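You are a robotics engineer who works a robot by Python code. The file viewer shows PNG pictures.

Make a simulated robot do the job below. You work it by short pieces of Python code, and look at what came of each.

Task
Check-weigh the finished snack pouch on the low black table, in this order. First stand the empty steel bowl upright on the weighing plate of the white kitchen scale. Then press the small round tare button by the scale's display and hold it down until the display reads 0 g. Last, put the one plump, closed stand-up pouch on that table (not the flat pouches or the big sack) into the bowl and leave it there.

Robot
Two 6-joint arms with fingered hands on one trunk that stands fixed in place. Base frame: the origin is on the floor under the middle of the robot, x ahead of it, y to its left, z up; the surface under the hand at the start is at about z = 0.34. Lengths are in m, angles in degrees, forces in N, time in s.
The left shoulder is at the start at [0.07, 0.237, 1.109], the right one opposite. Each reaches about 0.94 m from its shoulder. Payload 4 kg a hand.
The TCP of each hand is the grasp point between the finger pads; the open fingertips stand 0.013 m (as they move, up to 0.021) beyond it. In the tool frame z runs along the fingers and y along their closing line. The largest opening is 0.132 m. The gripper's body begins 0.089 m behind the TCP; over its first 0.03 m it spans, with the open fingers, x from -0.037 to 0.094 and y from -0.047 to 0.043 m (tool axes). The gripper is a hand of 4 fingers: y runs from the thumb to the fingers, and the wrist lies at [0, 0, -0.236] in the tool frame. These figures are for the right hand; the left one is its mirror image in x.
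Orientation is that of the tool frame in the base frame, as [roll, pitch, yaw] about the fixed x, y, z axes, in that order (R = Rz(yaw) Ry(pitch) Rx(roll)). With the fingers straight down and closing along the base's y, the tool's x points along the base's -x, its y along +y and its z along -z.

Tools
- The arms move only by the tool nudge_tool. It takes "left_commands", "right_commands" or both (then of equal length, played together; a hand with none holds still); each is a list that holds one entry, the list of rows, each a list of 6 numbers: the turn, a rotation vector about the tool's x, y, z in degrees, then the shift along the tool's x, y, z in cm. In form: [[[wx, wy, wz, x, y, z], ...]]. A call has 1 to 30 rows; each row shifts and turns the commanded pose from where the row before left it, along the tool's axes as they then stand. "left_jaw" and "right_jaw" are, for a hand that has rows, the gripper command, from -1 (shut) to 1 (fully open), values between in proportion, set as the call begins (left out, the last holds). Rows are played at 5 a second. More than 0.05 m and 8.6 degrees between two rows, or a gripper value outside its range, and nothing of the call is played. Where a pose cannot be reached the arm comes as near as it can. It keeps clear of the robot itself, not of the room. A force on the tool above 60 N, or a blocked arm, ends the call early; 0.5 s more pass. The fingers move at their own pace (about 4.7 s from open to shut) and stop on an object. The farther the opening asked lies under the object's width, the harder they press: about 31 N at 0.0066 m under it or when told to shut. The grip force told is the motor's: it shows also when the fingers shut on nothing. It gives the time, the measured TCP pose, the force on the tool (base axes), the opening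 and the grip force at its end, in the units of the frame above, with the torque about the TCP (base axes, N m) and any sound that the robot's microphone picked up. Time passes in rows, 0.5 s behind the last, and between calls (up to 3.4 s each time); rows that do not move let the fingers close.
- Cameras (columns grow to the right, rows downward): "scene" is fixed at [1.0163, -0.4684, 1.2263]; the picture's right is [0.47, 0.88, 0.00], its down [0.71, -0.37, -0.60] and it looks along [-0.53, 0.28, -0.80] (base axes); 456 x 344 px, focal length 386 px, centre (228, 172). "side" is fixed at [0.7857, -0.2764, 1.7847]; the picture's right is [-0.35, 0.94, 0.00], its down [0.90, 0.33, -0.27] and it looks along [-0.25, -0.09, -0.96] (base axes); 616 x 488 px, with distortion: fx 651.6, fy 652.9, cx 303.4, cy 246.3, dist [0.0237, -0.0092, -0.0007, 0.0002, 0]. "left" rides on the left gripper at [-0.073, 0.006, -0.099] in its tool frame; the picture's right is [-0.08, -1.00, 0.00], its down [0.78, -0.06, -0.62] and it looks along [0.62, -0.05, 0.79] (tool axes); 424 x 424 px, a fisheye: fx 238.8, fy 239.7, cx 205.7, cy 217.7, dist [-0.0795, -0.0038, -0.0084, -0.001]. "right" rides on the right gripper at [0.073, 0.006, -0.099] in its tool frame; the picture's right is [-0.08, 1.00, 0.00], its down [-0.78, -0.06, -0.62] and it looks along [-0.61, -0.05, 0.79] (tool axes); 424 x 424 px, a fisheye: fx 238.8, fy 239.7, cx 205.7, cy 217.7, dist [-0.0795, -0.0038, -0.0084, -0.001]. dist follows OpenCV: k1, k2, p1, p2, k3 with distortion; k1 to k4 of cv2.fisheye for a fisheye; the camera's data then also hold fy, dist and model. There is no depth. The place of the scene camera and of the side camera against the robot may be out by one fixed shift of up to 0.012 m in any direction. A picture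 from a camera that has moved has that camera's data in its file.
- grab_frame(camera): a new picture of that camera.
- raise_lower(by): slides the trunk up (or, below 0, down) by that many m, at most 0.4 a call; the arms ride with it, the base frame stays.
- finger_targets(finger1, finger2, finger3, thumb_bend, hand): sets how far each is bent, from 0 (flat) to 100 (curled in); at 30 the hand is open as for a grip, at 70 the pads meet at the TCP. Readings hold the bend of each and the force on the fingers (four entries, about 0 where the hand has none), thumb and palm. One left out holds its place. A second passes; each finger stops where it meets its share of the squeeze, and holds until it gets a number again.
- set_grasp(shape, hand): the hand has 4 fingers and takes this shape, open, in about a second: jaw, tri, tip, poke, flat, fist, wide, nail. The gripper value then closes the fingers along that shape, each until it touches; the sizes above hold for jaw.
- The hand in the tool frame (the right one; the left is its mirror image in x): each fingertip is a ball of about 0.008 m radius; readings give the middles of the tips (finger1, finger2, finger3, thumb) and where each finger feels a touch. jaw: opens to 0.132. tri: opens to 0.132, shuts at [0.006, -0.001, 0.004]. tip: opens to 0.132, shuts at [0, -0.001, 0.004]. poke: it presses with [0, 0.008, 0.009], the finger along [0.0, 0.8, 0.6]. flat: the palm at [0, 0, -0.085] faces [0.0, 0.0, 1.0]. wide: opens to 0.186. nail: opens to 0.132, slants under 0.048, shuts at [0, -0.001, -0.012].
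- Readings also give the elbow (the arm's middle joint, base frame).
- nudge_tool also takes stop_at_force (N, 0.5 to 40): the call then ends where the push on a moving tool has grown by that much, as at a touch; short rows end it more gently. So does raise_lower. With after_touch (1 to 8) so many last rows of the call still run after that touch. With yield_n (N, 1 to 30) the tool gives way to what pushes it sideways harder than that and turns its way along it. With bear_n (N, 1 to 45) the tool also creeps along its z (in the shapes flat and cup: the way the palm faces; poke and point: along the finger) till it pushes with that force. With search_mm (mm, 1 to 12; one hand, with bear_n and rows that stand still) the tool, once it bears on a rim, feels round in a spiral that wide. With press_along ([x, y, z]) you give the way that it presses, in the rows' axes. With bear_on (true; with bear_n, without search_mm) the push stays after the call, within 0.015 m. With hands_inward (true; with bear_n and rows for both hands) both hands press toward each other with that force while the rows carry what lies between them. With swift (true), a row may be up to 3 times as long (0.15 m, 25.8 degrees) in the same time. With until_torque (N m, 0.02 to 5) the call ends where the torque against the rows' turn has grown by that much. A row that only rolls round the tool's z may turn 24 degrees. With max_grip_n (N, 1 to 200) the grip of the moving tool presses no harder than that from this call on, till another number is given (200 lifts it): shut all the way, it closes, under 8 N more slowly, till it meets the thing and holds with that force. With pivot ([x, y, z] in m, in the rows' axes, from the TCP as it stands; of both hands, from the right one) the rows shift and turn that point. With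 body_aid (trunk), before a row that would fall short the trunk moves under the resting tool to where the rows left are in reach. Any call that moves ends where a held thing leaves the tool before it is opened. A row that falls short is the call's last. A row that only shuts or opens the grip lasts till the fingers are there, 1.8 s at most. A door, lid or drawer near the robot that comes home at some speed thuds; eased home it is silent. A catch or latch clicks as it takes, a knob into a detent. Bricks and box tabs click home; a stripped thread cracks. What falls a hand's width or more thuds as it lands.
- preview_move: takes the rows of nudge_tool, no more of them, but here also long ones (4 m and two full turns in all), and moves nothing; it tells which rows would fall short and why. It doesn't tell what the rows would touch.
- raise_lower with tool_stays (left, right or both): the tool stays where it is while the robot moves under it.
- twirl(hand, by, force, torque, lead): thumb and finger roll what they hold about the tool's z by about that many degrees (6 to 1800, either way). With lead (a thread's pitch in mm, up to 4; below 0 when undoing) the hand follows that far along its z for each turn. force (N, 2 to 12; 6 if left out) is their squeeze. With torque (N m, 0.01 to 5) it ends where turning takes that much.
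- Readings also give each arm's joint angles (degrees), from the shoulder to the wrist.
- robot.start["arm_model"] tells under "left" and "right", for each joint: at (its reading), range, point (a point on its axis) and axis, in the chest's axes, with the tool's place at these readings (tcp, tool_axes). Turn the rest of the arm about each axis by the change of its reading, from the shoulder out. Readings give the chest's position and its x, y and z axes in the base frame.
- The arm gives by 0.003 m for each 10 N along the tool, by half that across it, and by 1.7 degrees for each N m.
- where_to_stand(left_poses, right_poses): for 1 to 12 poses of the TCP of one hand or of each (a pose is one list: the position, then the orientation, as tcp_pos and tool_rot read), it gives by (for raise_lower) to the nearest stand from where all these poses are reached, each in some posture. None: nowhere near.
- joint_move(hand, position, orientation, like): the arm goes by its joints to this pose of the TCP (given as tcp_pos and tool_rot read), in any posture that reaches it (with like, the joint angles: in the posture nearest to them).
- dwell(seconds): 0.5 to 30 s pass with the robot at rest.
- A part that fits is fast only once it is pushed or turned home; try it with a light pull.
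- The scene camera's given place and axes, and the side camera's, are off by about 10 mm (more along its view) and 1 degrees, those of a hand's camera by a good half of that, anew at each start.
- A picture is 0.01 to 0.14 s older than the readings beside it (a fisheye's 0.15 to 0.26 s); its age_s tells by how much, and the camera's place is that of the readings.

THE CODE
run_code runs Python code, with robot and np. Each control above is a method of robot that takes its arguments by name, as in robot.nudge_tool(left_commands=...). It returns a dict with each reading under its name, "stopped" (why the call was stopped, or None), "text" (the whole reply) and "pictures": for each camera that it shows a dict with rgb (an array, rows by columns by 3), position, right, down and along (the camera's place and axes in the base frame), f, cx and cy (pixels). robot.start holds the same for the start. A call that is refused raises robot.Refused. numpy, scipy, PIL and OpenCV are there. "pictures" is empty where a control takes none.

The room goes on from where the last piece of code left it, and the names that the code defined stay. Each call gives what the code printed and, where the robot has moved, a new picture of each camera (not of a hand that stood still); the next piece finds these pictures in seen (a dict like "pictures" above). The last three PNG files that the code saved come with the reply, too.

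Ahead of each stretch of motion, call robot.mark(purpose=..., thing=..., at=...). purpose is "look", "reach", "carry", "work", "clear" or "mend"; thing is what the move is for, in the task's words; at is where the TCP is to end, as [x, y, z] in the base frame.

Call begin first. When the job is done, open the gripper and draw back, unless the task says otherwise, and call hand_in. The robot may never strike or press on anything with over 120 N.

Request:
begin()

```text
The code runs in /workdir/runs/start0.
time: 0.0
left_tcp_pos: [0.5785, 0.2367, 0.6639]
left_tool_rot: [-180.0, 0.1, -179.9]
left_wrist_force: [0.2, -0.6, -0.4]
left_moment: [0.02, 0.02, 0.04]
left_width: 0.1316
left_gripper_force: 0.0
left_shape: jaw
left_bend: [30.0, 30.0, 30.0, 30.0]
left_finger forces: [0.1, 0.0, 0.1, 0.0, 0.0, 0.1]
left_fingertips: [[-0.0231, 0.074, 0.005], [0.0, 0.0741, 0.0049], [0.0229, 0.0744, 0.0049], [0.0004, -0.0761, 0.0039]]
left_joint angles: [25.1, 0.0, 0.0, 86.9, 0.0, -112.0, 90.0]
left_elbow: [0.247, 0.236, 0.7971]
right_tcp_pos: [0.2301, -0.3368, 0.6657]
right_tool_rot: [180.0, -0.2, -180.0]
right_wrist_force: [-0.2, -0.2, 0.4]
right_moment: [0.01, -0.01, 0.01]
right_width: 0.132
right_gripper_force: 0.0
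right_shape: jaw
right_bend: [30.0, 30.0, 30.0, 30.0]
right_finger forces: [0.0, 0.0, 0.0, 0.0, 0.0, 0.0]
right_fingertips: [[0.0233, 0.0737, 0.0049], [0.0007, 0.0743, 0.0051], [-0.0222, 0.0738, 0.0051], [0.0003, -0.0747, 0.0043]]
right_joint angles: [-45.2, 69.7, 0.0, 142.6, 43.0, -76.3, -40.0]
right_elbow: [0.0029, -0.5732, 1.0007]
trunk travel left (down, up): [-0.591, 0.349]
chest position: [0.0012, 0.0002, 1.1131]
chest axes: [[1.0, 0.0, -0.0003], [0.0, 1.0, 0.0001], [0.0003, -0.0001, 1.0]]
at 0 s; pictures: scene, right, left, side
```

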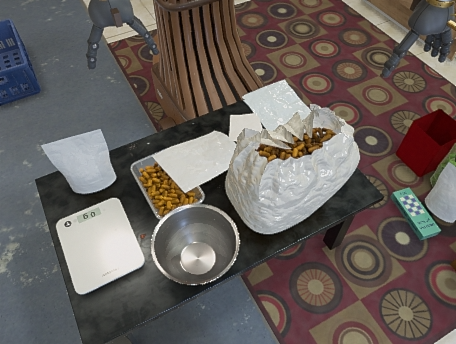

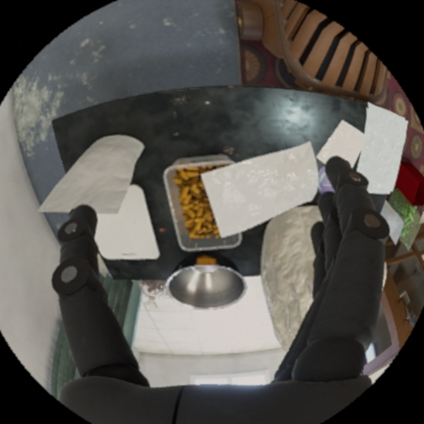

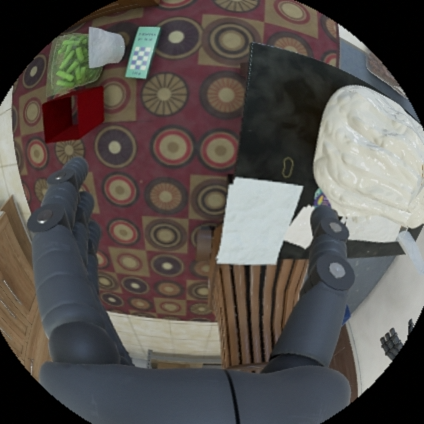

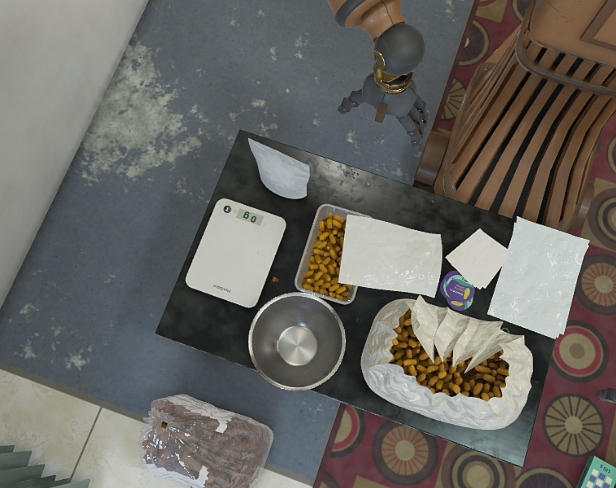

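```python
from PIL import Image
import cv2, json
S=robot.start
print(S.keys())
for k,v in S['pictures'].items():
    print(k,{a:(b if a!='rgb' else b.shape) for a,b in v.items()})
print(S['arm_model'])
def up(p,box,s,name):
    im=Image.fromarray(p['rgb'] if isinstance(p,dict) else p)
    if box: im=im.crop(box)
    im=im.resize((int(im.width*s),int(im.height*s)),Image.BICUBIC); im.save(name)
up(S['pictures']['side'],(140,110,400,410),4,'a.png')
up(S['pictures']['scene'],(20,110,260,330),4.5,'b.png')
up(S['pictures']['right'],(20,80,280,330),4,'c.png')
```

```text
dict_keys(['stopped', 'text', 'time', 'left_tcp_pos', 'left_tool_rot', 'left_wrist_force', 'left_moment', 'left_width', 'left_gripper_force', 'left_shape', 'left_bend', 'left_finger forces', 'left_fingertips', 'left_joint angles', 'left_elbow', 'right_tcp_pos', 'right_tool_rot', 'right_wrist_force', 'right_moment', 'right_width', 'right_gripper_force', 'right_shape', 'right_bend', 'right_finger forces', 'right_fingertips', 'right_joint angles', 'right_elbow', 'trunk travel left (down, up)', 'chest position', 'chest axes', 'pictures', 'arm_model'])
scene {'position': array([ 1.0163, -0.4684,  1.2263]), 'right': array([0.4659, 0.8848, 0.    ]), 'down': array([ 0.7102, -0.374 , -0.5964]), 'along': array([-0.5277,  0.2779, -0.8027]), 'f': 386.0, 'cx': 228.0, 'cy': 172.0, 'age_s': 0.118, 'rgb': (344, 456, 3)}
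right {'position': array([ 0.1568, -0.3314,  0.7626]), 'right': array([ 7.640e-02,  9.971e-01, -1.000e-04]), 'down': array([ 0.7867, -0.0602,  0.6145]), 'along': array([ 0.6127, -0.047 , -0.7889]), 'f': 238.8, 'cx': 205.7, 'cy': 217.7, 'fy': 239.7, 'dist': array([-0.0795, -0.0038, -0.0084, -0.001 ]), 'model': 'fisheye', 'age_s': 0.18, 'rgb': (424, 424, 3)}
left {'position': array([0.6525, 0.2427, 0.763 ]), 'right': array([ 7.970e-02, -9.968e-01,  3.000e-04]), 'down': array([-0.7853, -0.0626,  0.616 ]), 'along': array([-0.6141, -0.0493, -0.7877]), 'f': 238.8, 'cx': 205.7, 'cy': 217.7, 'fy': 239.7, 'dist': array([-0.0795, -0.0038, -0.0084, -0.001 ]), 'model': 'fisheye', 'age_s': 0.212, 'rgb': (424, 424, 3)}
side {'position': array([ 0.7857, -0.2764,  1.7847]), 'right': array([-0.3458,  0.9383,  0.    ]), 'down': array([ 0.9046,  0.3334, -0.2656]), 'along': array([-0.2493, -0.0919, -0.9641]), 'f': 651.6, 'cx': 303.4, 'cy': 246.3, 'fy': 652.9, 'dist': array([ 0.0237, -0.0092, -0.0007,  0.0002,  0.    ]), 'model': 'radial', 'age_s': 0.111, 'rgb': (488, 616, 3)}
{'left': {'at': [25.07, 0.0, 0.0, 86.93, 0.0, -112.01, 90.0], 'range': [[-66.0, 170.0], [-23.0, 147.0], [0.0, 0.0], [2.0, 144.0], [-164.0, 164.0], [-115.0, 115.0], [-172.0, 172.0]], 'point': [[0.0697, 0.1638, -0.0047], [0.0697, 0.2368, -0.0047], [0.1153, 0.2368, -0.1021], [0.25, 0.2368, -0.3161], [0.3631, 0.2368, -0.3041], [0.5784, 0.2368, -0.217], [0.5784, 0.2368, -0.272]], 'axis': [[0.0, -1.0, 0.0001], [0.9057, 0.0, 0.424], [0.0, 0.0, 0.0], [0.0, -1.0, 0.0], [-0.9271, 0.0, -0.3749], [0.0, -1.0, 0.0], [-0.0002, 0.0, 1.0]], 'slides': [False, False, False, False, False, False, False], 'tcp': [0.5785, 0.2368, -0.4533], 'tool_axes': [[-1.0, 0.0, -0.0002], [0.0, 1.0, 0.0], [0.0002, 0.0, -1.0]]}, 'right': {'at': [-45.18, 69.74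, 0.0, 142.6, 42.97, -76.33, -39.97], 'range': [[-66.0, 170.0], [-23.0, 147.0], [0.0, 0.0], [2.0, 144.0], [-164.0, 164.0], [-115.0, 115.0], [-172.0, 172.0]], 'point': [[0.0697, -0.1637, -0.0047], [0.0697, -0.2367, -0.0047], [0.0433, -0.3375, -0.031], [0.0038, -0.5729, -0.1144], [0.0847, -0.5092, -0.1625], [0.2295, -0.3361, -0.2175], [0.2295, -0.3361, -0.2725]], 'axis': [[0.0, -1.0, 0.0001], [-0.7051, 0.0, 0.7092], [0.0, 0.0, 0.0], [0.6653, -0.3462, 0.6615], [0.6233, 0.7453, -0.2368], [0.7669, -0.6417, -0.0011], [-0.0012, 0.0003, -1.0]], 'slides': [False, False, False, False, False, False, False], 'tcp': [0.2292, -0.336, -0.4539], 'tool_axes': [[-1.0, -0.0009, 0.0012], [-0.0009, 1.0, 0.0003], [-0.0012, 0.0003, -1.0]]}}
at 0 s; pictures: a.png, b.png, c.png
```

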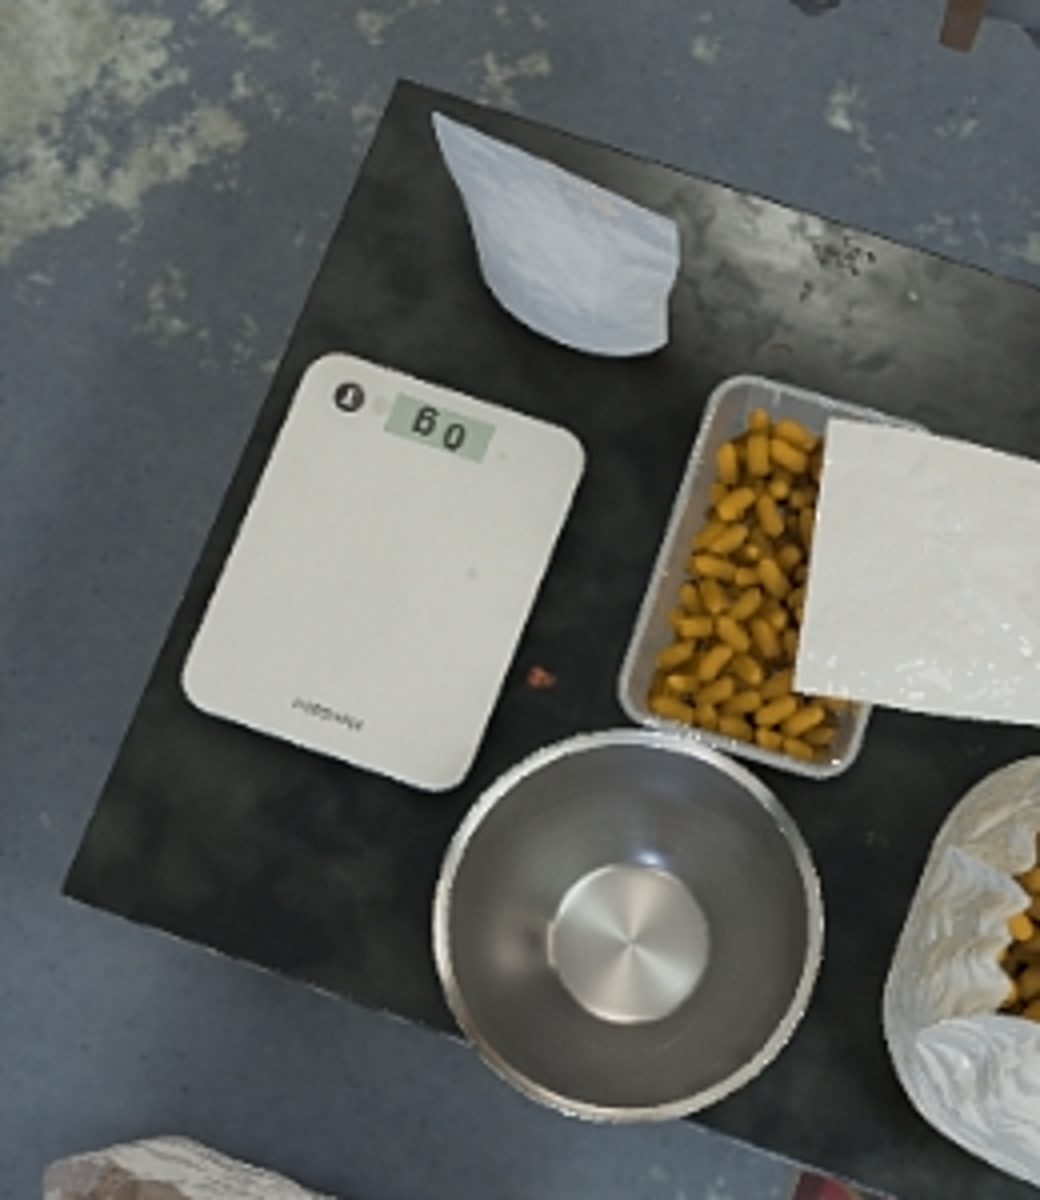

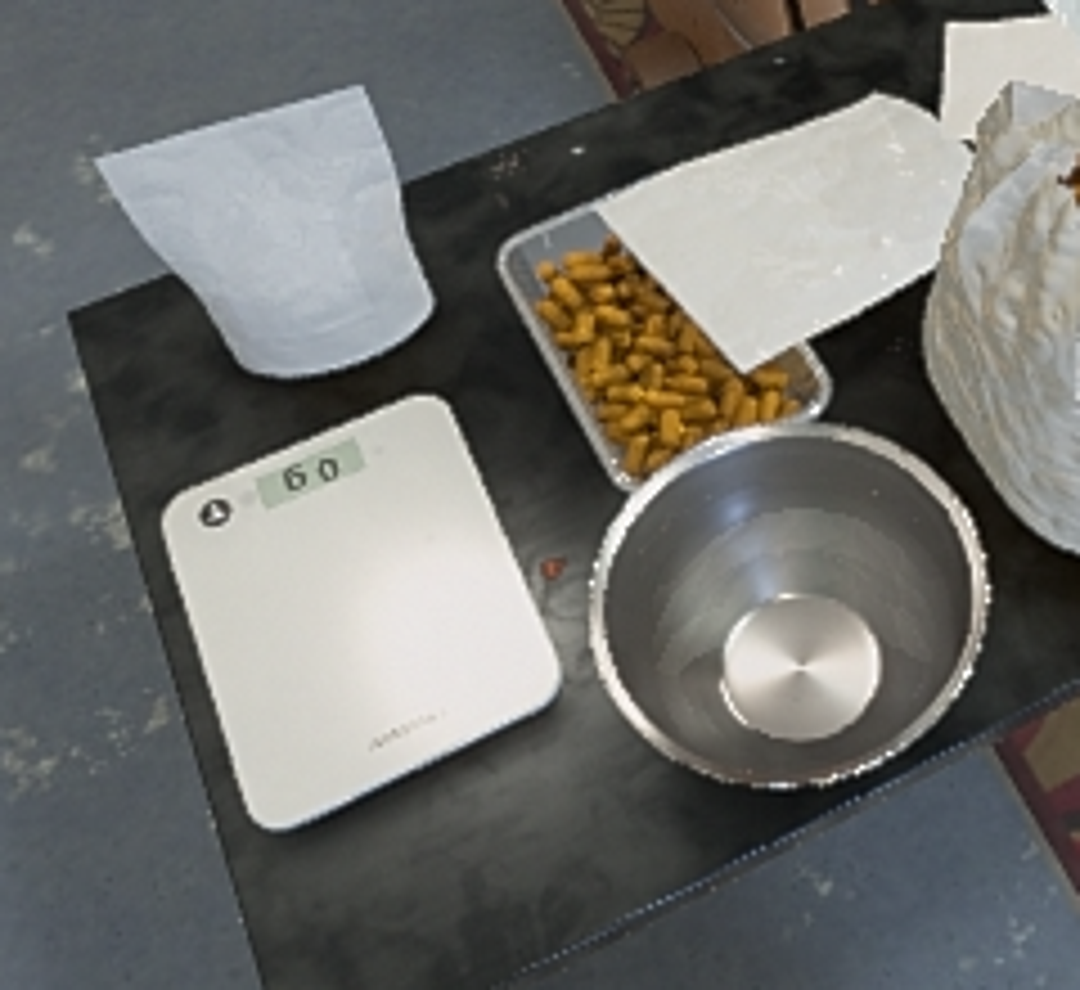

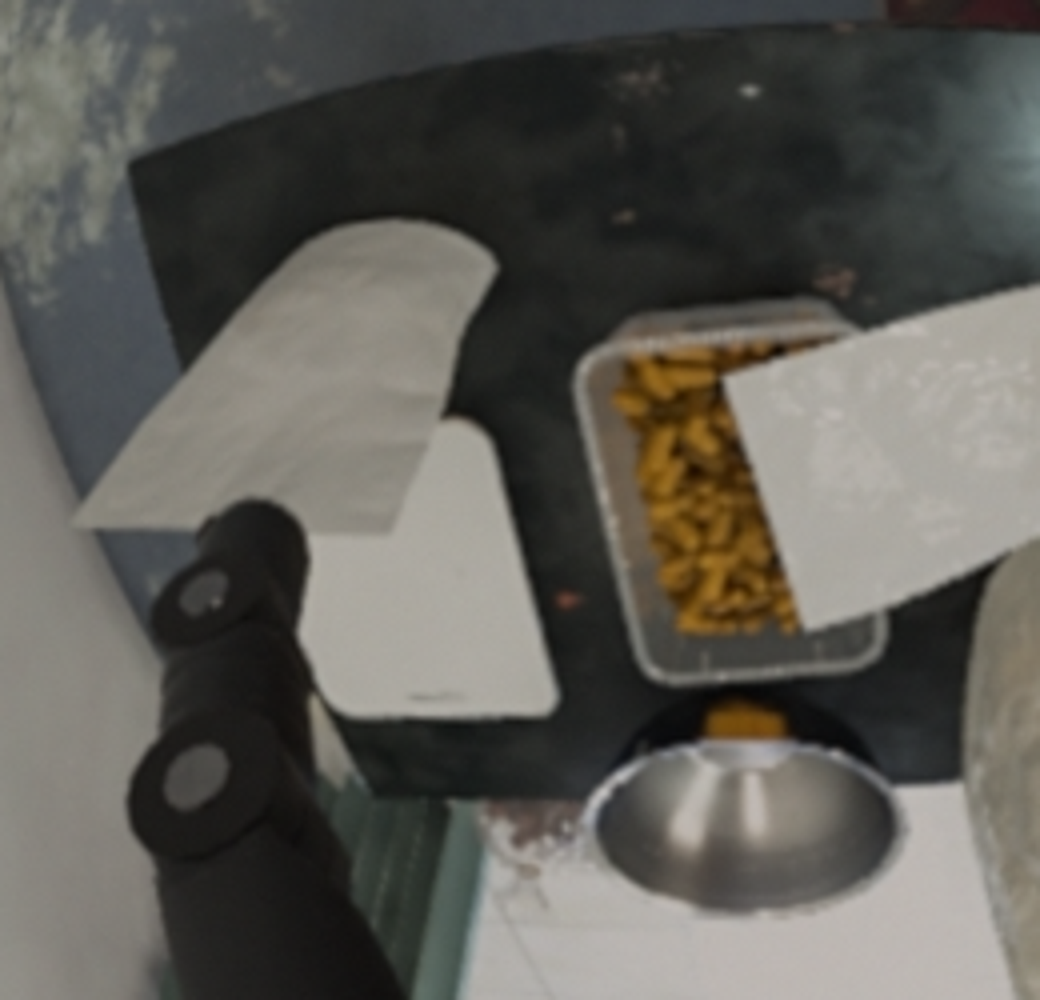

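```python
from scipy.spatial.transform import Rotation as Rot
from scipy.optimize import least_squares
np.set_printoptions(precision=4,suppress=True)
def Kof(p): return np.array([[p['f'],0,p['cx']],[0,p.get('fy',p['f']),p['cy']],[0,0,1.]])
def Rof(p): return np.array([p['right'],p['down'],p['along']]).T
def ray(p,uv):
    uv=np.array(uv,float).reshape(-1,1,2)
    m=p.get('model')
    if m=='fisheye': n=cv2.fisheye.undistortPoints(uv,Kof(p),np.array(p['dist'],float))
    elif m=='radial': n=cv2.undistortPoints(uv,Kof(p),np.array(p['dist'],float))
    else: n=cv2.undistortPoints(uv,Kof(p),None)
    n=n.reshape(-1,2); d=np.c_[n,np.ones(len(n))]@Rof(p).T
    d/=np.linalg.norm(d,axis=1,keepdims=True)
    return d if len(d)>1 else d[0]
def proj(p,X):
    X=np.array(X,float).reshape(-1,3); c=(X-p['position'])@Rof(p)
    m=p.get('model')
    if m=='fisheye':
        r=np.hypot(c[:,0],c[:,1]); th=np.arctan2(r,c[:,2]); k=p['dist']
        td=th*(1+k[0]*th**2+k[1]*th**4+k[2]*th**6+k[3]*th**8)
        uv=np.c_[p['f']*td*c[:,0]/r+p['cx'],p['fy']*td*c[:,1]/r+p['cy']]
    else:
        uv=cv2.projectPoints(c,np.zeros(3),np.zeros(3),Kof(p),np.array(p['dist'],float) if m else None)[0].reshape(-1,2)
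    return uv if len(uv)>1 else uv[0]
def onz(p,uv,z):
    d=np.atleast_2d(ray(p,uv)); o=p['position']+d*((z-p['position'][2])/d[:,2:3])
    return o if len(o)>1 else o[0]
def tri(obs):
    A=np.zeros((3,3));b=np.zeros(3)
    for p,uv in obs:
        d=ray(p,uv);M=np.eye(3)-np.outer(d,d);A+=M;b+=M@p['position']
    X=np.linalg.solve(A,b)
    return X,[np.round(proj(p,X)-uv,1) for p,uv in obs]
P0=S['pictures']
fa=lambda X,Y:(140+X/4-.5,110+Y/4-.5)
fb=lambda X,Y:(20+X/4.5-.5,110+Y/4.5-.5)
fc=lambda X,Y:(20+X/4-.5,80+Y/4-.5)
pts={'tc_near':((399,78),(67,313),(130,163)),'tc_far':((63,893),None,(372,795)),'red':((540,678),(553,568),(568,600)),
'p1':((432,112),(96,160),(72,525)),'p2':((677,225),(362,86),(392,532)),'f1':((828,419),(592,203),(724,376)),'f2':((795,691),(742,373),(806,630)),
'button':((349,398),(215,513),None),'bowlc':((632,945),(803,668),None),'white':((913,296),(577,151),(750,91)),'logo':((328,715),(408,730),(437,696))}
OBS={}
for k,(a,b,c) in pts.items():
    o=[]
    if a:o.append(('side',fa(*a)))
    if b:o.append(('scene',fb(*b)))
    if c:o.append(('right',fc(*c)))
    OBS[k]=o
    print(k,*tri([(P0[n],uv) for n,uv in o]))
up(S['pictures']['side'],(310,0,460,160),6,'a.png')
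up(S['pictures']['scene'],(60,0,190,90),7,'b.png')
up(S['pictures']['side'],(340,190,616,488),4,'c.png')
```

```text
tc_near [ 0.1959 -0.6597  0.3417] [array([-0.4,  1.8]), array([-1.7, -1.2]), array([ 1.1, -0.8])]
tc_far [ 0.7086 -0.6625  0.3361] [array([-2.7, -2.6]), array([2.5, 0.2])]
red [ 0.5091 -0.4532  0.3434] [array([-2.1, -0.1]), array([-2.1, -0.5]), array([ 3.9, -0.3])]
p1 [ 0.2918 -0.5822  0.5461] [array([-0.4,  2. ]), array([-1.5, -1.6]), array([ 0.7, -1.3])]
p2 [ 0.3064 -0.4447  0.547 ] [array([-1.5,  1.4]), array([-1. , -1.6]), array([ 2.4, -1.5])]
f1 [ 0.3331 -0.347   0.4175] [array([-2.2,  0.3]), array([-1.1, -0.4]), array([ 3.9, -0.7])]
f2 [ 0.4819 -0.316   0.4089] [array([-3.4, -0. ]), array([-1.3, -0.3]), array([ 4.7, -0.6])]
button [ 0.3922 -0.6096  0.3488] [array([0.6, 0.3]), array([-0.6,  0.1])]
bowlc [ 0.629  -0.3482  0.3333] [array([-0.1, -0.1]), array([0.1, 0. ])]
white [ 0.2255 -0.3286  0.3483] [array([-2.6,  1.9]), array([-1.1, -1.1]), array([ 3.4, -1.6])]
logo [ 0.5715 -0.5536  0.3586] [array([-1.5, -0.3]), array([-2.3, -0.4]), array([ 3.1, -0.1])]
at 0 s; pictures: a.png, b.png, c.png
```

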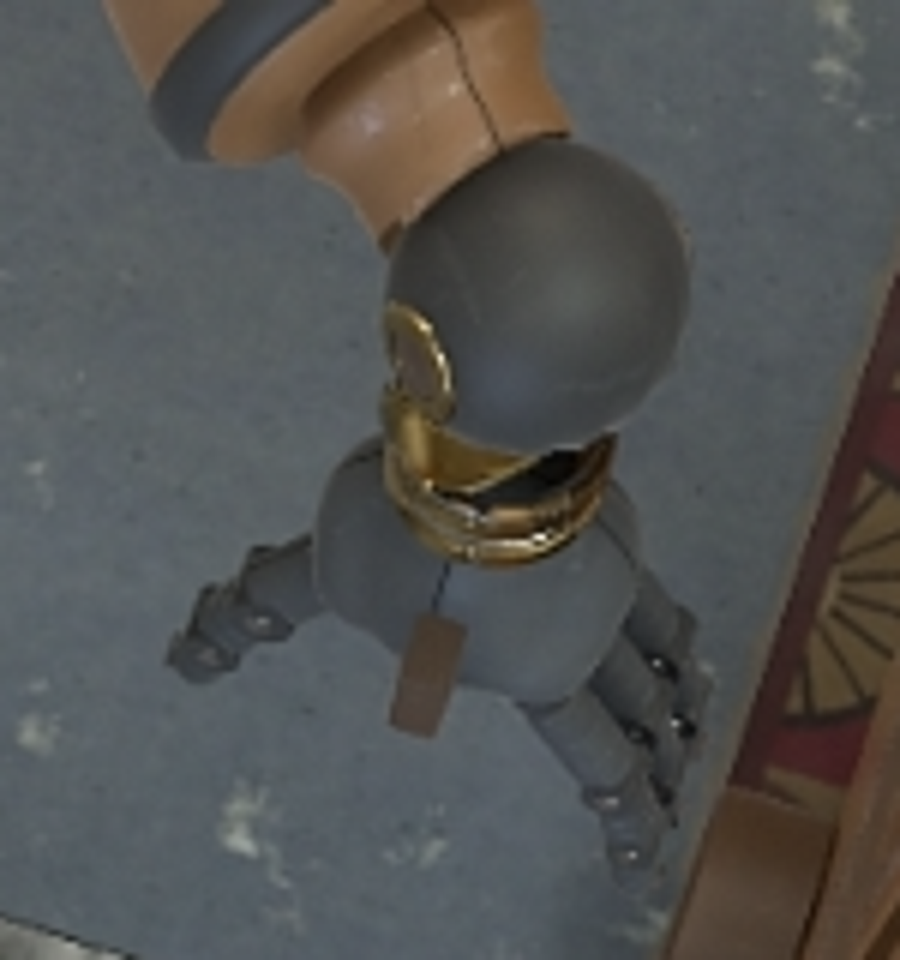

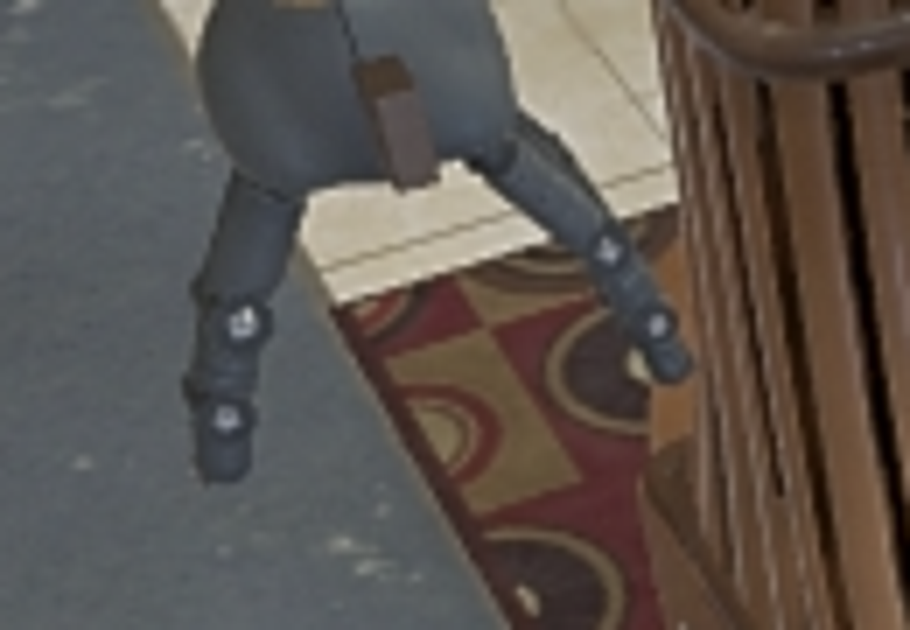

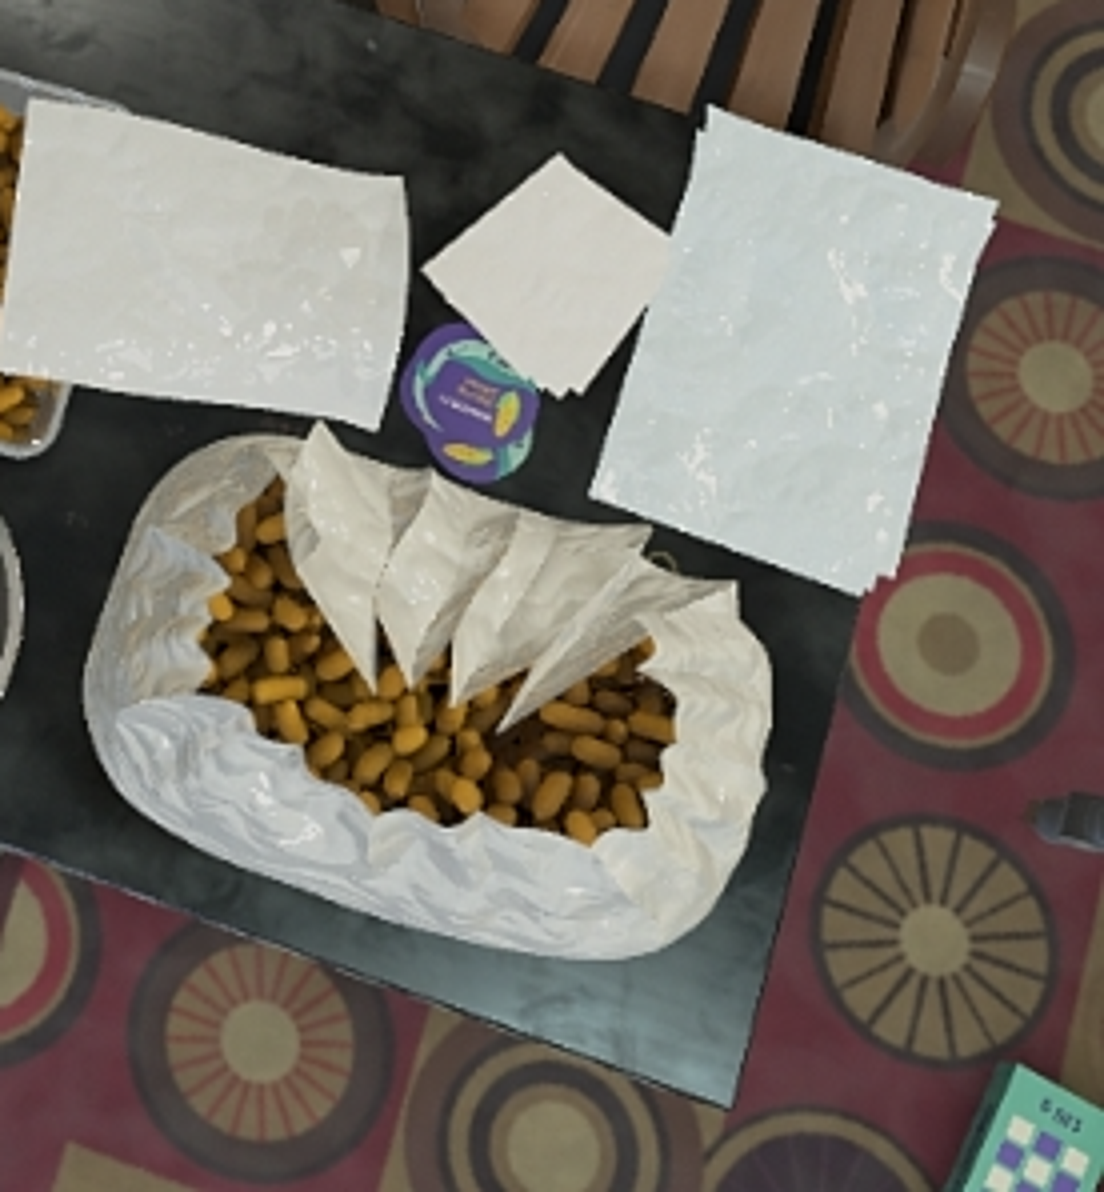

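```python
from PIL import ImageDraw
def pose(r,h='right'):
    return np.array(r[h+'_tcp_pos']),Rot.from_euler('xyz',r[h+'_tool_rot'],degrees=True).as_matrix()
def tips(r,h='right'):
    p,R=pose(r,h); return p+np.array(r[h+'_fingertips'])@R.T
def ov(p,box,s,name,pts=(),lines=(),gamma=1):
    a=p['rgb']
    if gamma!=1: a=(255*(a/255.)**gamma).astype(np.uint8)
    im=Image.fromarray(a)
    if box is None: box=(0,0,im.width,im.height)
    im=im.crop(box); im=im.resize((int(im.width*s),int(im.height*s)),Image.BICUBIC)
    d=ImageDraw.Draw(im)
    f=lambda X:(np.atleast_2d(proj(p,X))+.5-box[:2])*s
    if len(pts):
        for u,v in f(pts): d.ellipse((u-3,v-3,u+3,v+3),outline=(255,0,0))
    for L in lines: d.line([tuple(x) for x in f(L)],fill=(0,255,0))
    if name: im.save(name)
    return im
T=np.r_[tips(S),tips(S,'left')]
ov(P0['scene'],(360,0,456,90),8,'a.png',T)
ov(P0['left'],(200,20,424,300),4,'b.png',T)
ov(P0['right'],(210,70,424,300),4,'c.png',T)
print(proj(P0['scene'],T),proj(P0['side'],T))
```

```text
[[147.5555  42.5982]
 [151.1614  47.6493]
 [154.4567  52.9602]
 [ 90.0248  65.9482]
 [442.9667  64.7023]
 [435.4943  59.1094]
 [428.3278  53.7224]
 [386.0931  78.424 ]] [[416.5848 128.5503]
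 [413.189  139.1477]
 [409.1696 149.7423]
 [338.0233 114.0548]
 [678.2113 446.5689]
 [681.0866 432.805 ]
 [683.9999 419.3509]
 [591.37   399.94  ]]
at 0 s; pictures: a.png, b.png, c.png
```

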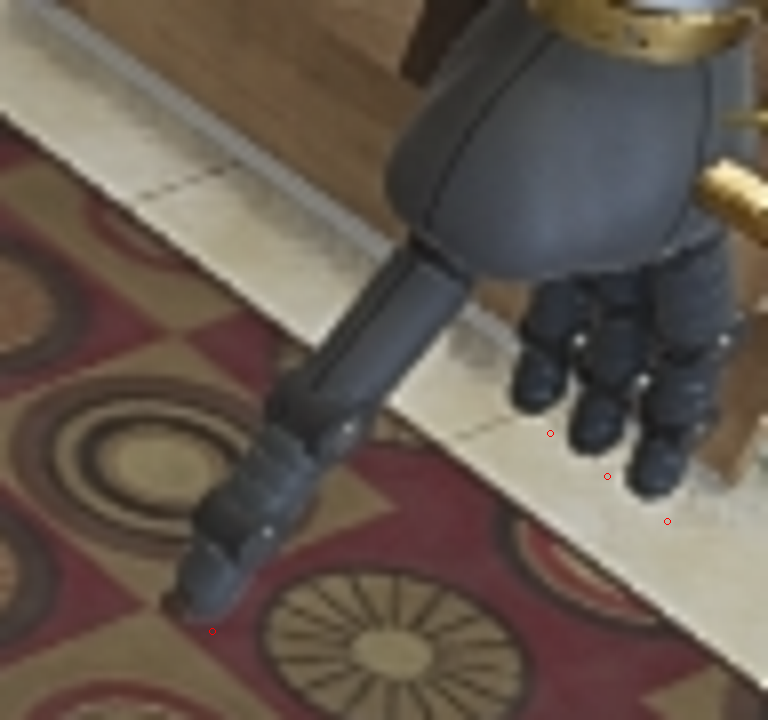

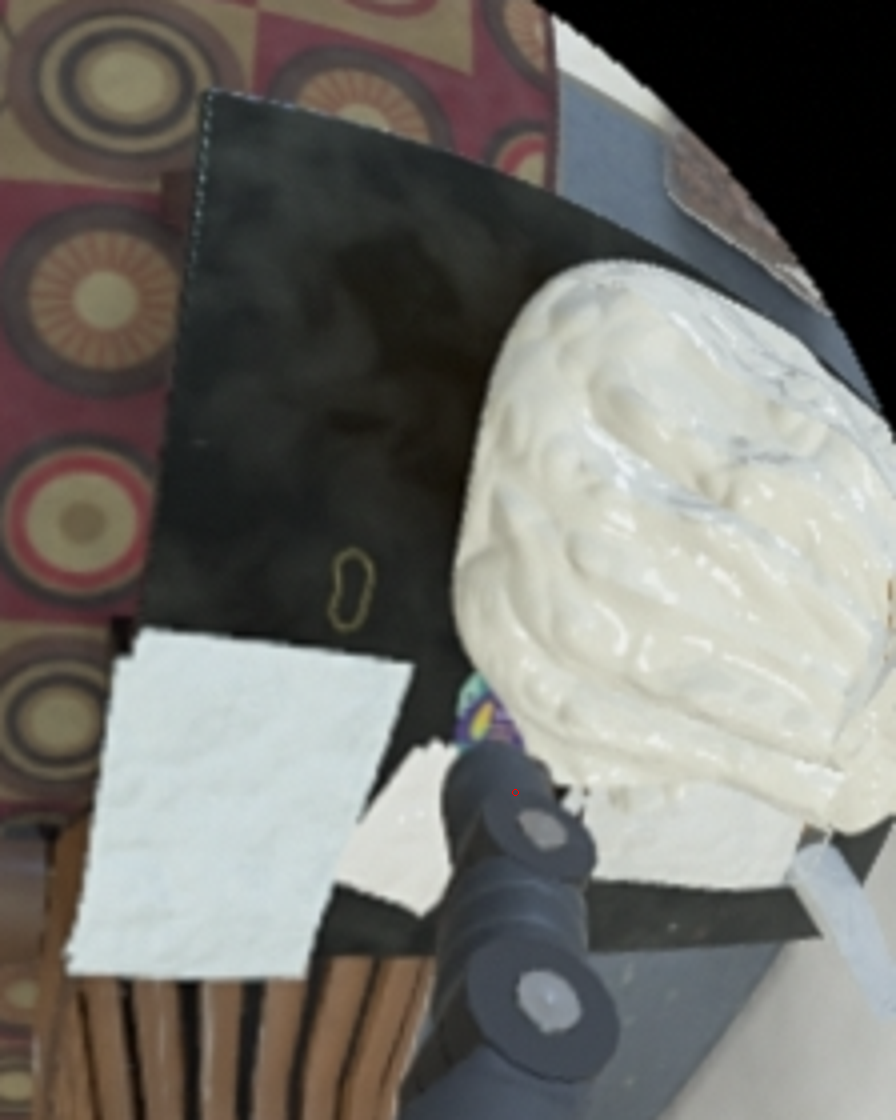

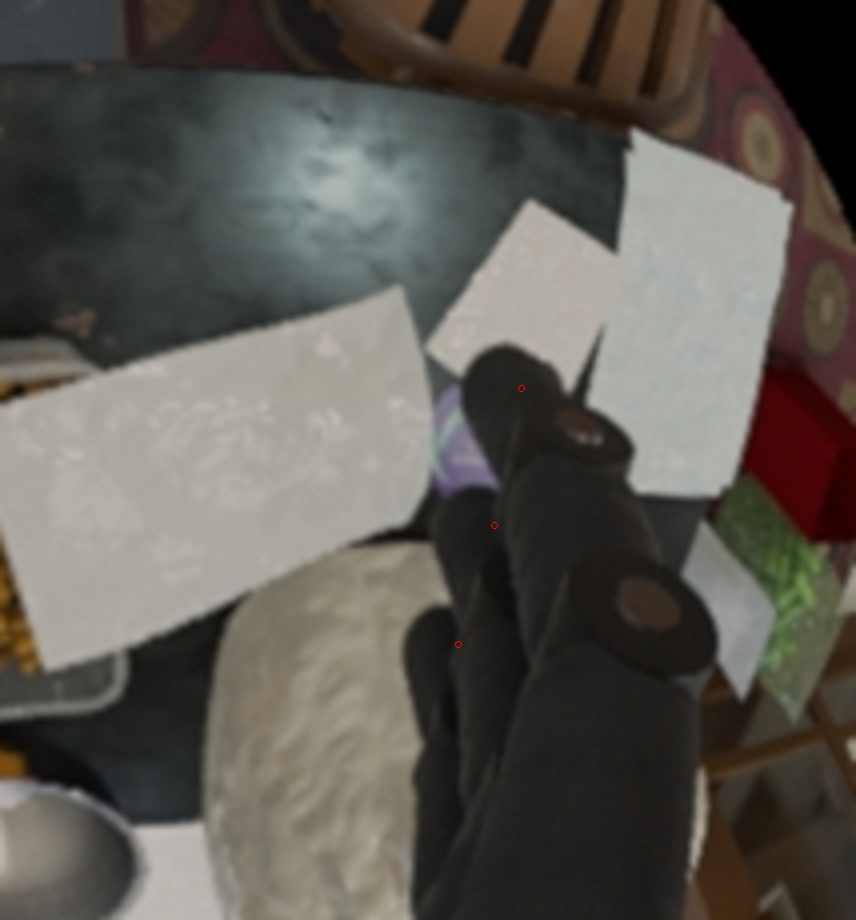

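```python
def F(x0,y0,s): return lambda X,Y:(x0+X/s-.5,y0+Y/s-.5)
fsc=F(360,0,8); fl=F(200,20,4); fr=F(210,70,4); fs2=F(340,190,4); fs3=F(310,0,6); fsc2=F(60,0,7)
# observations: name -> list of (camname, pic, uv)
O={k:[(n,P0[n],uv) for n,uv in o] for k,o in OBS.items()}
def add(k,n,p,uv): O.setdefault(k,[]).append((n,p,uv))
add('tc_farL','side',P0['side'],fs2(733,1107)); add('tc_farL','left',P0['left'],fl(204,88)); add('tc_farL','scene',P0['scene'],(384.5,198))
add('st1','side',P0['side'],fs2(590,496)); add('st1','left',P0['left'],fl(414,663))
add('st2','side',P0['side'],fs2(710,104)); add('st2','left',P0['left'],fl(305,977)); add('st2','right',P0['right'],fr(632,127))
add('st3','side',P0['side'],fs2(998,202)); add('st3','left',P0['left'],fl(68,975)); add('st3','right',P0['right'],fr(786,192))
add('sq1','side',P0['side'],fs2(560,153)); add('sq1','left',P0['left'],fl(421,916)); add('sq1','right',P0['right'],fr(529,198)); add('sq1','scene',P0['scene'],fb(945,22))
add('sq2','side',P0['side'],fs2(421,270)); add('sq2','right',P0['right'],fr(425,348))
add('f3','side',P0['side'],fs2(403,177)); add('f3','right',P0['right'],fr(401,285)); add('f3','scene',P0['scene'],fb(876,93))
KN=[('scene',P0['scene'],T[3],fsc2(223,460)),('scene',P0['scene'],T[2],fsc2(670,363)),('scene',P0['scene'],T[7],fsc(207,590)),
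('scene',P0['scene'],T[4],fsc(653,472)),('scene',P0['scene'],T[5],fsc(594,430)),('scene',P0['scene'],T[6],fsc(536,389)),
('side',P0['side'],T[2],fs3(628,862)),('side',P0['side'],T[7],fs2(1048,817)),('side',P0['side'],T[3],fs3(198,655)),
('right',P0['right'],T[0],fr(508,390)),('left',P0['left'],T[7],fl(494,790))]
TABLE={'tc_near','tc_far','red','white','tc_farL'}
CAMS=['scene','side','right','left']
COR={c:np.zeros(6) for c in CAMS}
def cor(p,n,c=None):
    c=COR[n] if c is None else c
    R=Rof(p); q=dict(p); q['position']=p['position']+R@c[:3]
    R2=R@Rot.from_rotvec(c[3:]).as_matrix(); q['right'],q['down'],q['along']=R2.T
    return q
def BA(verbose=True):
    global COR,PT,ZT
    names=[k for k in O if len(O[k])>1]
    x0=np.r_[np.zeros(24),0.34,np.concatenate([tri([(p,uv) for n,p,uv in O[k]])[0] for k in names])]
    def res(x):
        C={c:x[6*i:6*i+6] for i,c in enumerate(CAMS)}; r=[]
        for c in CAMS:
            s=(0.011,0.011,0.015,.015,.015,.015) if c in('scene','side') else (.004,.004,.005,.008,.008,.008)
            r+=list(C[c]/s)
        r.append((x[24]-0.34)/0.004)
        for i,k in enumerate(names):
            X=x[25+3*i:28+3*i]
            for n,p,uv in O[k]: r+=list((proj(cor(p,n,C[n]),X)-uv)/0.5)
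            if k in TABLE: r.append((X[2]-x[24])/0.001)
        for n,p,X,uv in KN: r+=list((proj(cor(p,n,C[n]),X)-uv)/(0.8 if n in('scene','side') else 2.5))
        return np.array(r)
    s=least_squares(res,x0,loss='soft_l1',x_scale=0.01)
    COR={c:s.x[6*i:6*i+6] for i,c in enumerate(CAMS)}; ZT=s.x[24]
    PT={k:s.x[25+3*i:28+3*i] for i,k in enumerate(names)}
    if verbose:
        print('cost',s.cost,'ZT',ZT)
        for c in CAMS: print(c,COR[c][:3],np.degrees(COR[c][3:]))
        for k in names: print(k,PT[k],[list(np.round(proj(cor(p,n),PT[k])-uv,1)) for n,p,uv in O[k]])
        print([list(np.round(proj(cor(p,n),X)-uv,1)) for n,p,X,uv in KN])
np.set_printoptions(legacy='1.25')
BA()
```

```text
cost 21.281784615280387 ZT 0.33942659962140276
scene [ 0.0021  0.0026 -0.0096] [-0.4121 -0.2728  0.6791]
side [-0.0026  0.0044  0.0076] [-0.1215 -0.3908  0.7083]
right [ 0.0001  0.0003 -0.0033] [-0.3464  0.4864 -0.3414]
left [ 0.002   0.0013 -0.0023] [ 0.8882 -0.1362  0.5211]
tc_near [ 0.201  -0.6663  0.3393] [[0.2, 0.2], [-0.0, -0.0], [-0.3, -0.0]]
tc_far [ 0.7185 -0.6661  0.339 ] [[-0.1, -0.4], [0.4, 0.5]]
red [ 0.5176 -0.4593  0.3399] [[-0.1, -0.0], [-0.2, 0.3], [0.4, -0.3]]
p1 [ 0.2981 -0.5876  0.5455] [[0.1, 0.5], [-0.2, -0.1], [-0.1, -0.1]]
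p2 [ 0.3134 -0.4495  0.5444] [[-0.1, 0.0], [0.1, -0.1], [0.0, -0.0]]
f1 [ 0.34   -0.3514  0.4114] [[0.2, -0.8], [0.3, 0.6], [-0.1, 0.1]]
f2 [ 0.4906 -0.3205  0.4057] [[-0.5, -0.3], [0.3, 0.1], [0.2, -0.0]]
button [ 0.405  -0.6161  0.3619] [[0.0, 0.0], [-0.0, 0.0]]
bowlc [ 0.6411 -0.3597  0.3426] [[-0.0, -0.1], [0.1, 0.0]]
white [ 0.2307 -0.3327  0.3397] [[-0.2, 0.1], [0.2, 0.0], [-0.0, -0.2]]
logo [ 0.5801 -0.5601  0.3584] [[0.2, 0.1], [-0.1, 0.0], [-0.0, 0.0]]
tc_farL [0.7184 0.1655 0.3392] [[-0.1, 0.6], [0.0, -0.1], [-0.5, -2.1]]
st1 [0.4344 0.0108 0.3411] [[-0.2, 0.3], [-0.2, 0.3]]
st2 [0.1935 0.0138 0.3471] [[0.0, -0.2], [0.0, -0.2], [0.1, 0.1]]
st3 [0.1952 0.1789 0.3502] [[-0.1, -1.3], [-0.2, -0.4], [0.0, 0.4]]
sq1 [ 0.2496 -0.0582  0.345 ] [[0.1, -0.0], [0.3, 0.1], [-0.1, -0.1], [0.8, 0.1]]
sq2 [ 0.3416 -0.1128  0.3434] [[0.2, -0.0], [-0.2, 0.1]]
f3 [ 0.2995 -0.1404  0.3627] [[-0.1, 0.0], [0.0, -0.0], [0.1, -0.1]]
[[-0.2, -0.4], [-0.6, -0.3], [-0.7, 0.1], [0.2, 0.4], [0.1, 0.2], [0.2, 0.0], [0.5, 0.7], [0.6, -0.0], [-0.1, 0.2], [-1.1, -0.3], [1.7, 0.8]]
at 0 s; pictures: none, as the robot has not moved
```

```python
C0={n:cor(P0[n],n) for n in P0}
rim={'side':[fa(*x) for x in [(432,925),(628,728),(826,922),(630,1122),(490,785),(768,785),(770,1062),(490,1063)]],
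'scene':[fb(*x) for x in [(588,610),(790,421),(992,595),(800,790),(650,470),(930,470),(930,738),(650,738)]],
'right':[fc(*x) for x in [(582,822),(745,737),(908,822),(750,914),(640,765),(850,762),(650,893),(850,888)]]}
def fitc(rim,C,x0):
    def r(x): return np.concatenate([np.linalg.norm(onz(C[n],uv,x[2])[:,:2]-x[:2],axis=1)-x[3] for n,uv in rim.items()])
    s=least_squares(r,x0); return s.x,np.round(s.fun*1000,1)
print(fitc(rim,C0,[.64,-.36,.43,.1]))
print('base',np.linalg.norm(onz(C0['side'],[fa(*x) for x in [(552,943),(710,943),(632,865),(632,1024)]],.343)[:,:2]-PT['bowlc'][:2],axis=1))
print('scale edges',onz(C0['side'],[fa(*x) for x in [(360,355),(560,425),(582,480),(472,765),(420,788),(200,711),(185,665),(302,378)]],.36))
print(onz(C0['scene'],[fb(*x) for x in [(190,487),(400,397),(452,415),(558,665),(535,715),(295,828),(245,805),(163,535)]],.36))
print('display',onz(C0['side'],[fa(*x) for x in [(399,392),(496,426),(482,463),(384,429)]],.36))
print('button',onz(C0['side'],[fa(*x) for x in [(333,398),(365,398),(349,382),(349,414),(380,405)]],.361))
print('pouch foot',onz(C0['scene'],[fb(*x) for x in [(240,366),(290,379),(350,367),(400,345),(435,305)]],.34),onz(C0['right'],[fc(*x) for x in [(310,237),(350,222),(400,218),(460,233),(499,265)]],.34))
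# top-down rectified views
def ortho(p,z,x0,x1,y0,y1,res=0.0005):
    xs=np.arange(x1,x0,-res); ys=np.arange(y1,y0,-res)
    X,Y=np.meshgrid(xs,ys,indexing='ij'); uv=proj(p,np.c_[X.ravel(),Y.ravel(),np.full(X.size,z)]).reshape(*X.shape,2).astype(np.float32)
    return cv2.remap(p['rgb'],uv[...,0],uv[...,1],cv2.INTER_CUBIC)
Image.fromarray(ortho(C0['side'],.36,.2,.78,-.7,-.2,0.0006)).save('a.png')
ov(C0['scene'],(30,115,130,205),10,'b.png')
ov(C0['left'],(380,210,424,290),10,'c.png')
```

```text
(array([ 0.6393, -0.3604,  0.431 ,  0.0997]), array([ 1.5,  1.2,  1.8,  1. ,  1.7,  1.5,  1.4,  0.4,  0.8,  2.7,  3.6,
        2.1,  5.9,  1.6,  5.1, -1.9,  2.2, -3.5, -1.6, -3.1, -6.1, -7. ,
       -4.5, -6.8]))
base [0.0437 0.0428 0.0438 0.0426]
scale edges [[ 0.378  -0.6202  0.36  ]
 [ 0.3792 -0.4971  0.36  ]
 [ 0.4058 -0.4741  0.36  ]
 [ 0.5797 -0.475   0.36  ]
 [ 0.6012 -0.4975  0.36  ]
 [ 0.6018 -0.6279  0.36  ]
 [ 0.5804 -0.6457  0.36  ]
 [ 0.4021 -0.6465  0.36  ]]
[[ 0.3799 -0.6248  0.36  ]
 [ 0.3786 -0.4991  0.36  ]
 [ 0.4055 -0.4759  0.36  ]
 [ 0.5842 -0.4771  0.36  ]
 [ 0.6049 -0.4979  0.36  ]
 [ 0.6037 -0.6265  0.36  ]
 [ 0.5798 -0.6458  0.36  ]
 [ 0.4036 -0.6459  0.36  ]]
display [[ 0.3914 -0.591   0.36  ]
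 [ 0.392  -0.5314  0.36  ]
 [ 0.4153 -0.5311  0.36  ]
 [ 0.415  -0.591   0.36  ]]
button [[ 0.4077 -0.6251  0.361 ]
 [ 0.4016 -0.6078  0.361 ]
 [ 0.3956 -0.6199  0.361 ]
 [ 0.4136 -0.6129  0.361 ]
 [ 0.4026 -0.5982  0.361 ]]
pouch foot [[ 0.2944 -0.58    0.34  ]
 [ 0.3186 -0.5553  0.34  ]
 [ 0.3277 -0.5202  0.34  ]
 [ 0.3267 -0.4879  0.34  ]
 [ 0.3077 -0.4589  0.34  ]] [[ 0.273  -0.5578  0.34  ]
 [ 0.2695 -0.5331  0.34  ]
 [ 0.2725 -0.5056  0.34  ]
 [ 0.2856 -0.476   0.34  ]
 [ 0.3053 -0.4592  0.34  ]]
at 0 s; pictures: a.png, b.png, c.png
```

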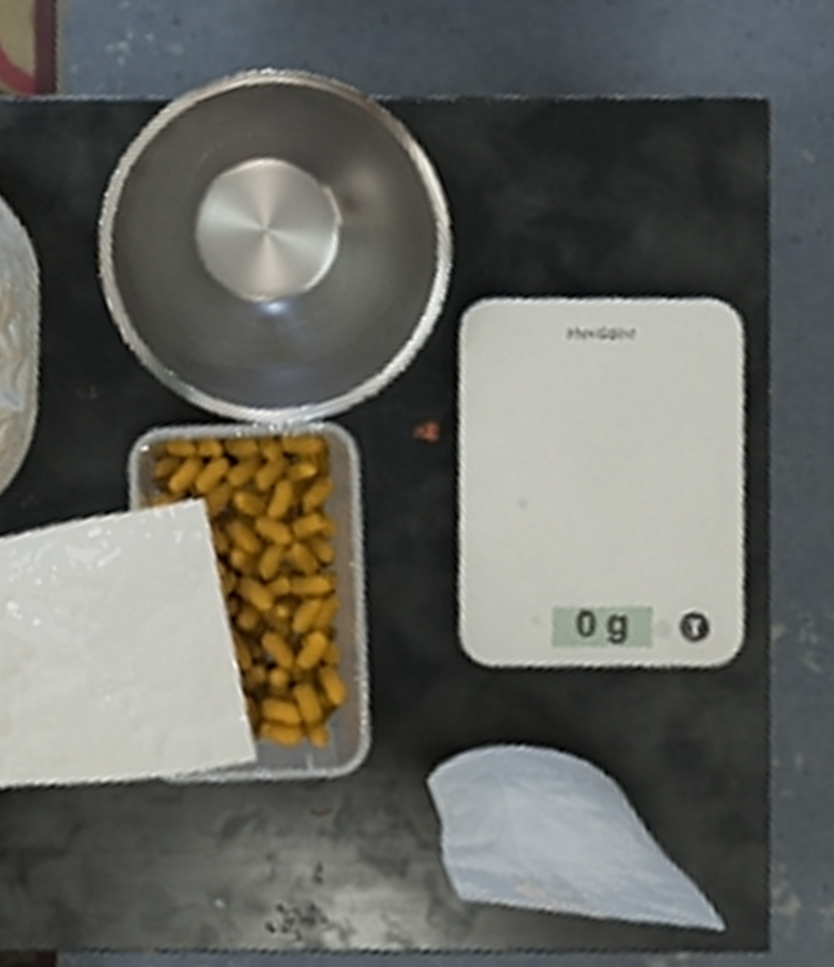

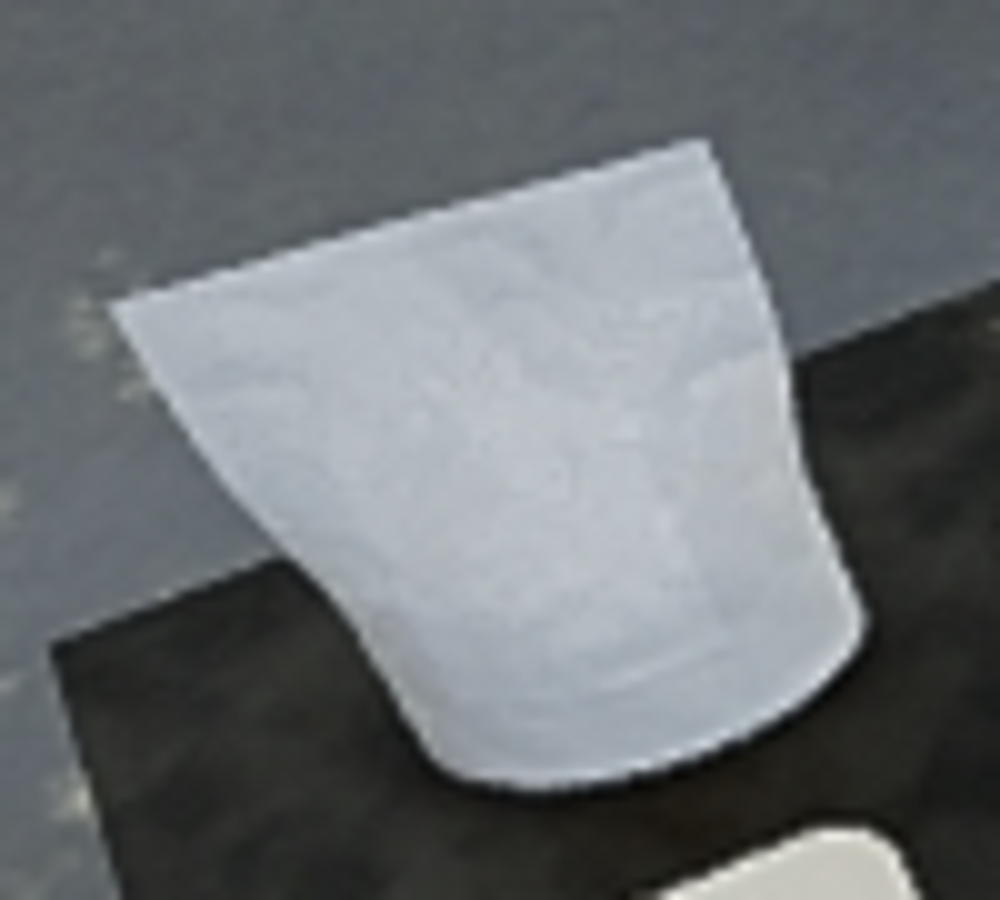

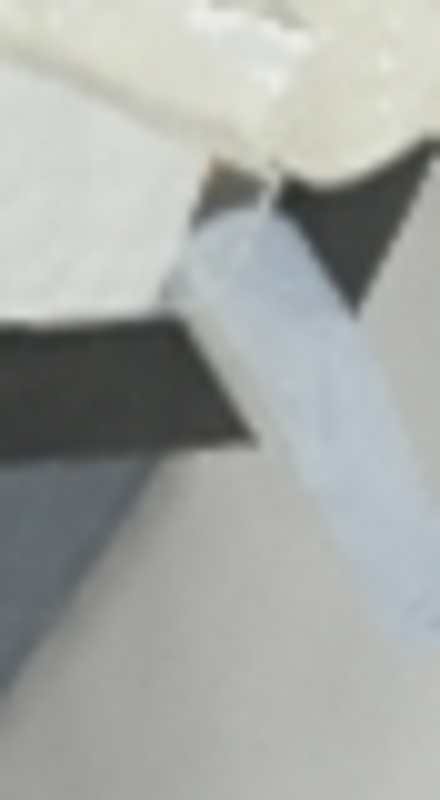

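```python
def circ(c,r,n=720):
    t=np.linspace(0,2*np.pi,n); return np.c_[c[0]+r*np.cos(t),c[1]+r*np.sin(t),np.full(n,c[2])]
def fitc2(rim,C,x0):
    def r(x):
        o=[]
        for n,uv in rim.items():
            poly=proj(C[n],circ(x[:3],x[3])).astype(np.float32)
            o+=[cv2.pointPolygonTest(poly.reshape(-1,1,2),(float(u),float(v)),True) for u,v in uv]
        return np.array(o)
    s=least_squares(r,x0,diff_step=1e-3); return s.x,np.round(s.fun,1)
B,e=fitc2(rim,C0,[.64,-.36,.43,.1]); print(B,e)
print('tray',onz(C0['side'],[fa(*x) for x in [(617,690),(635,722),(825,780),(725,380)]],.405))
print('sack',onz(C0['side'],[fs2(83,700),fs2(775,700),fs2(740,880)],.45))
print('wall',onz(C0['side'],[(150,0),(0,305)],0))
fr_=[robot.grab_frame(camera='right')['pictures']['right'] for i in range(6)]
avg=dict(C0['right']); avg['rgb']=np.mean([f['rgb'] for f in fr_],0).astype(np.uint8)
ov(avg,(155,235,260,320),10,'a.png',lines=[circ([B[0],B[1],.34],.043)],gamma=0.5)
ov(C0['scene'],(140,195,250,295),9,'b.png',lines=[circ(B[:3],B[3]),circ([B[0],B[1],.342],.043)])
ov(C0['side'],(240,285,355,400),9,'c.png',lines=[circ(B[:3],B[3]),circ([B[0],B[1],.342],.043)])
```

```text
[ 0.6399 -0.3601  0.4327  0.1005] [-0.2 -0.3 -0.5  0.1 -0.4 -0.4 -0.2  0.4 -0.1 -0.5 -1.  -0.7 -1.8 -0.
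 -1.9  1.1 -0.7  0.5  1.1  1.3  1.6  2.   1.7  2.3]
tray [[ 0.5221 -0.4097  0.405 ]
 [ 0.5353 -0.3947  0.405 ]
 [ 0.531  -0.2888  0.405 ]
 [ 0.3372 -0.4128  0.405 ]]
sack [[ 0.645  -0.2222  0.45  ]
 [ 0.5288  0.1026  0.45  ]
 [ 0.6192  0.108   0.45  ]]
wall [[-0.2554 -1.1815  0.    ]
 [ 0.775  -1.1905  0.    ]]
at 0 s; pictures: a.png, b.png, c.png
```

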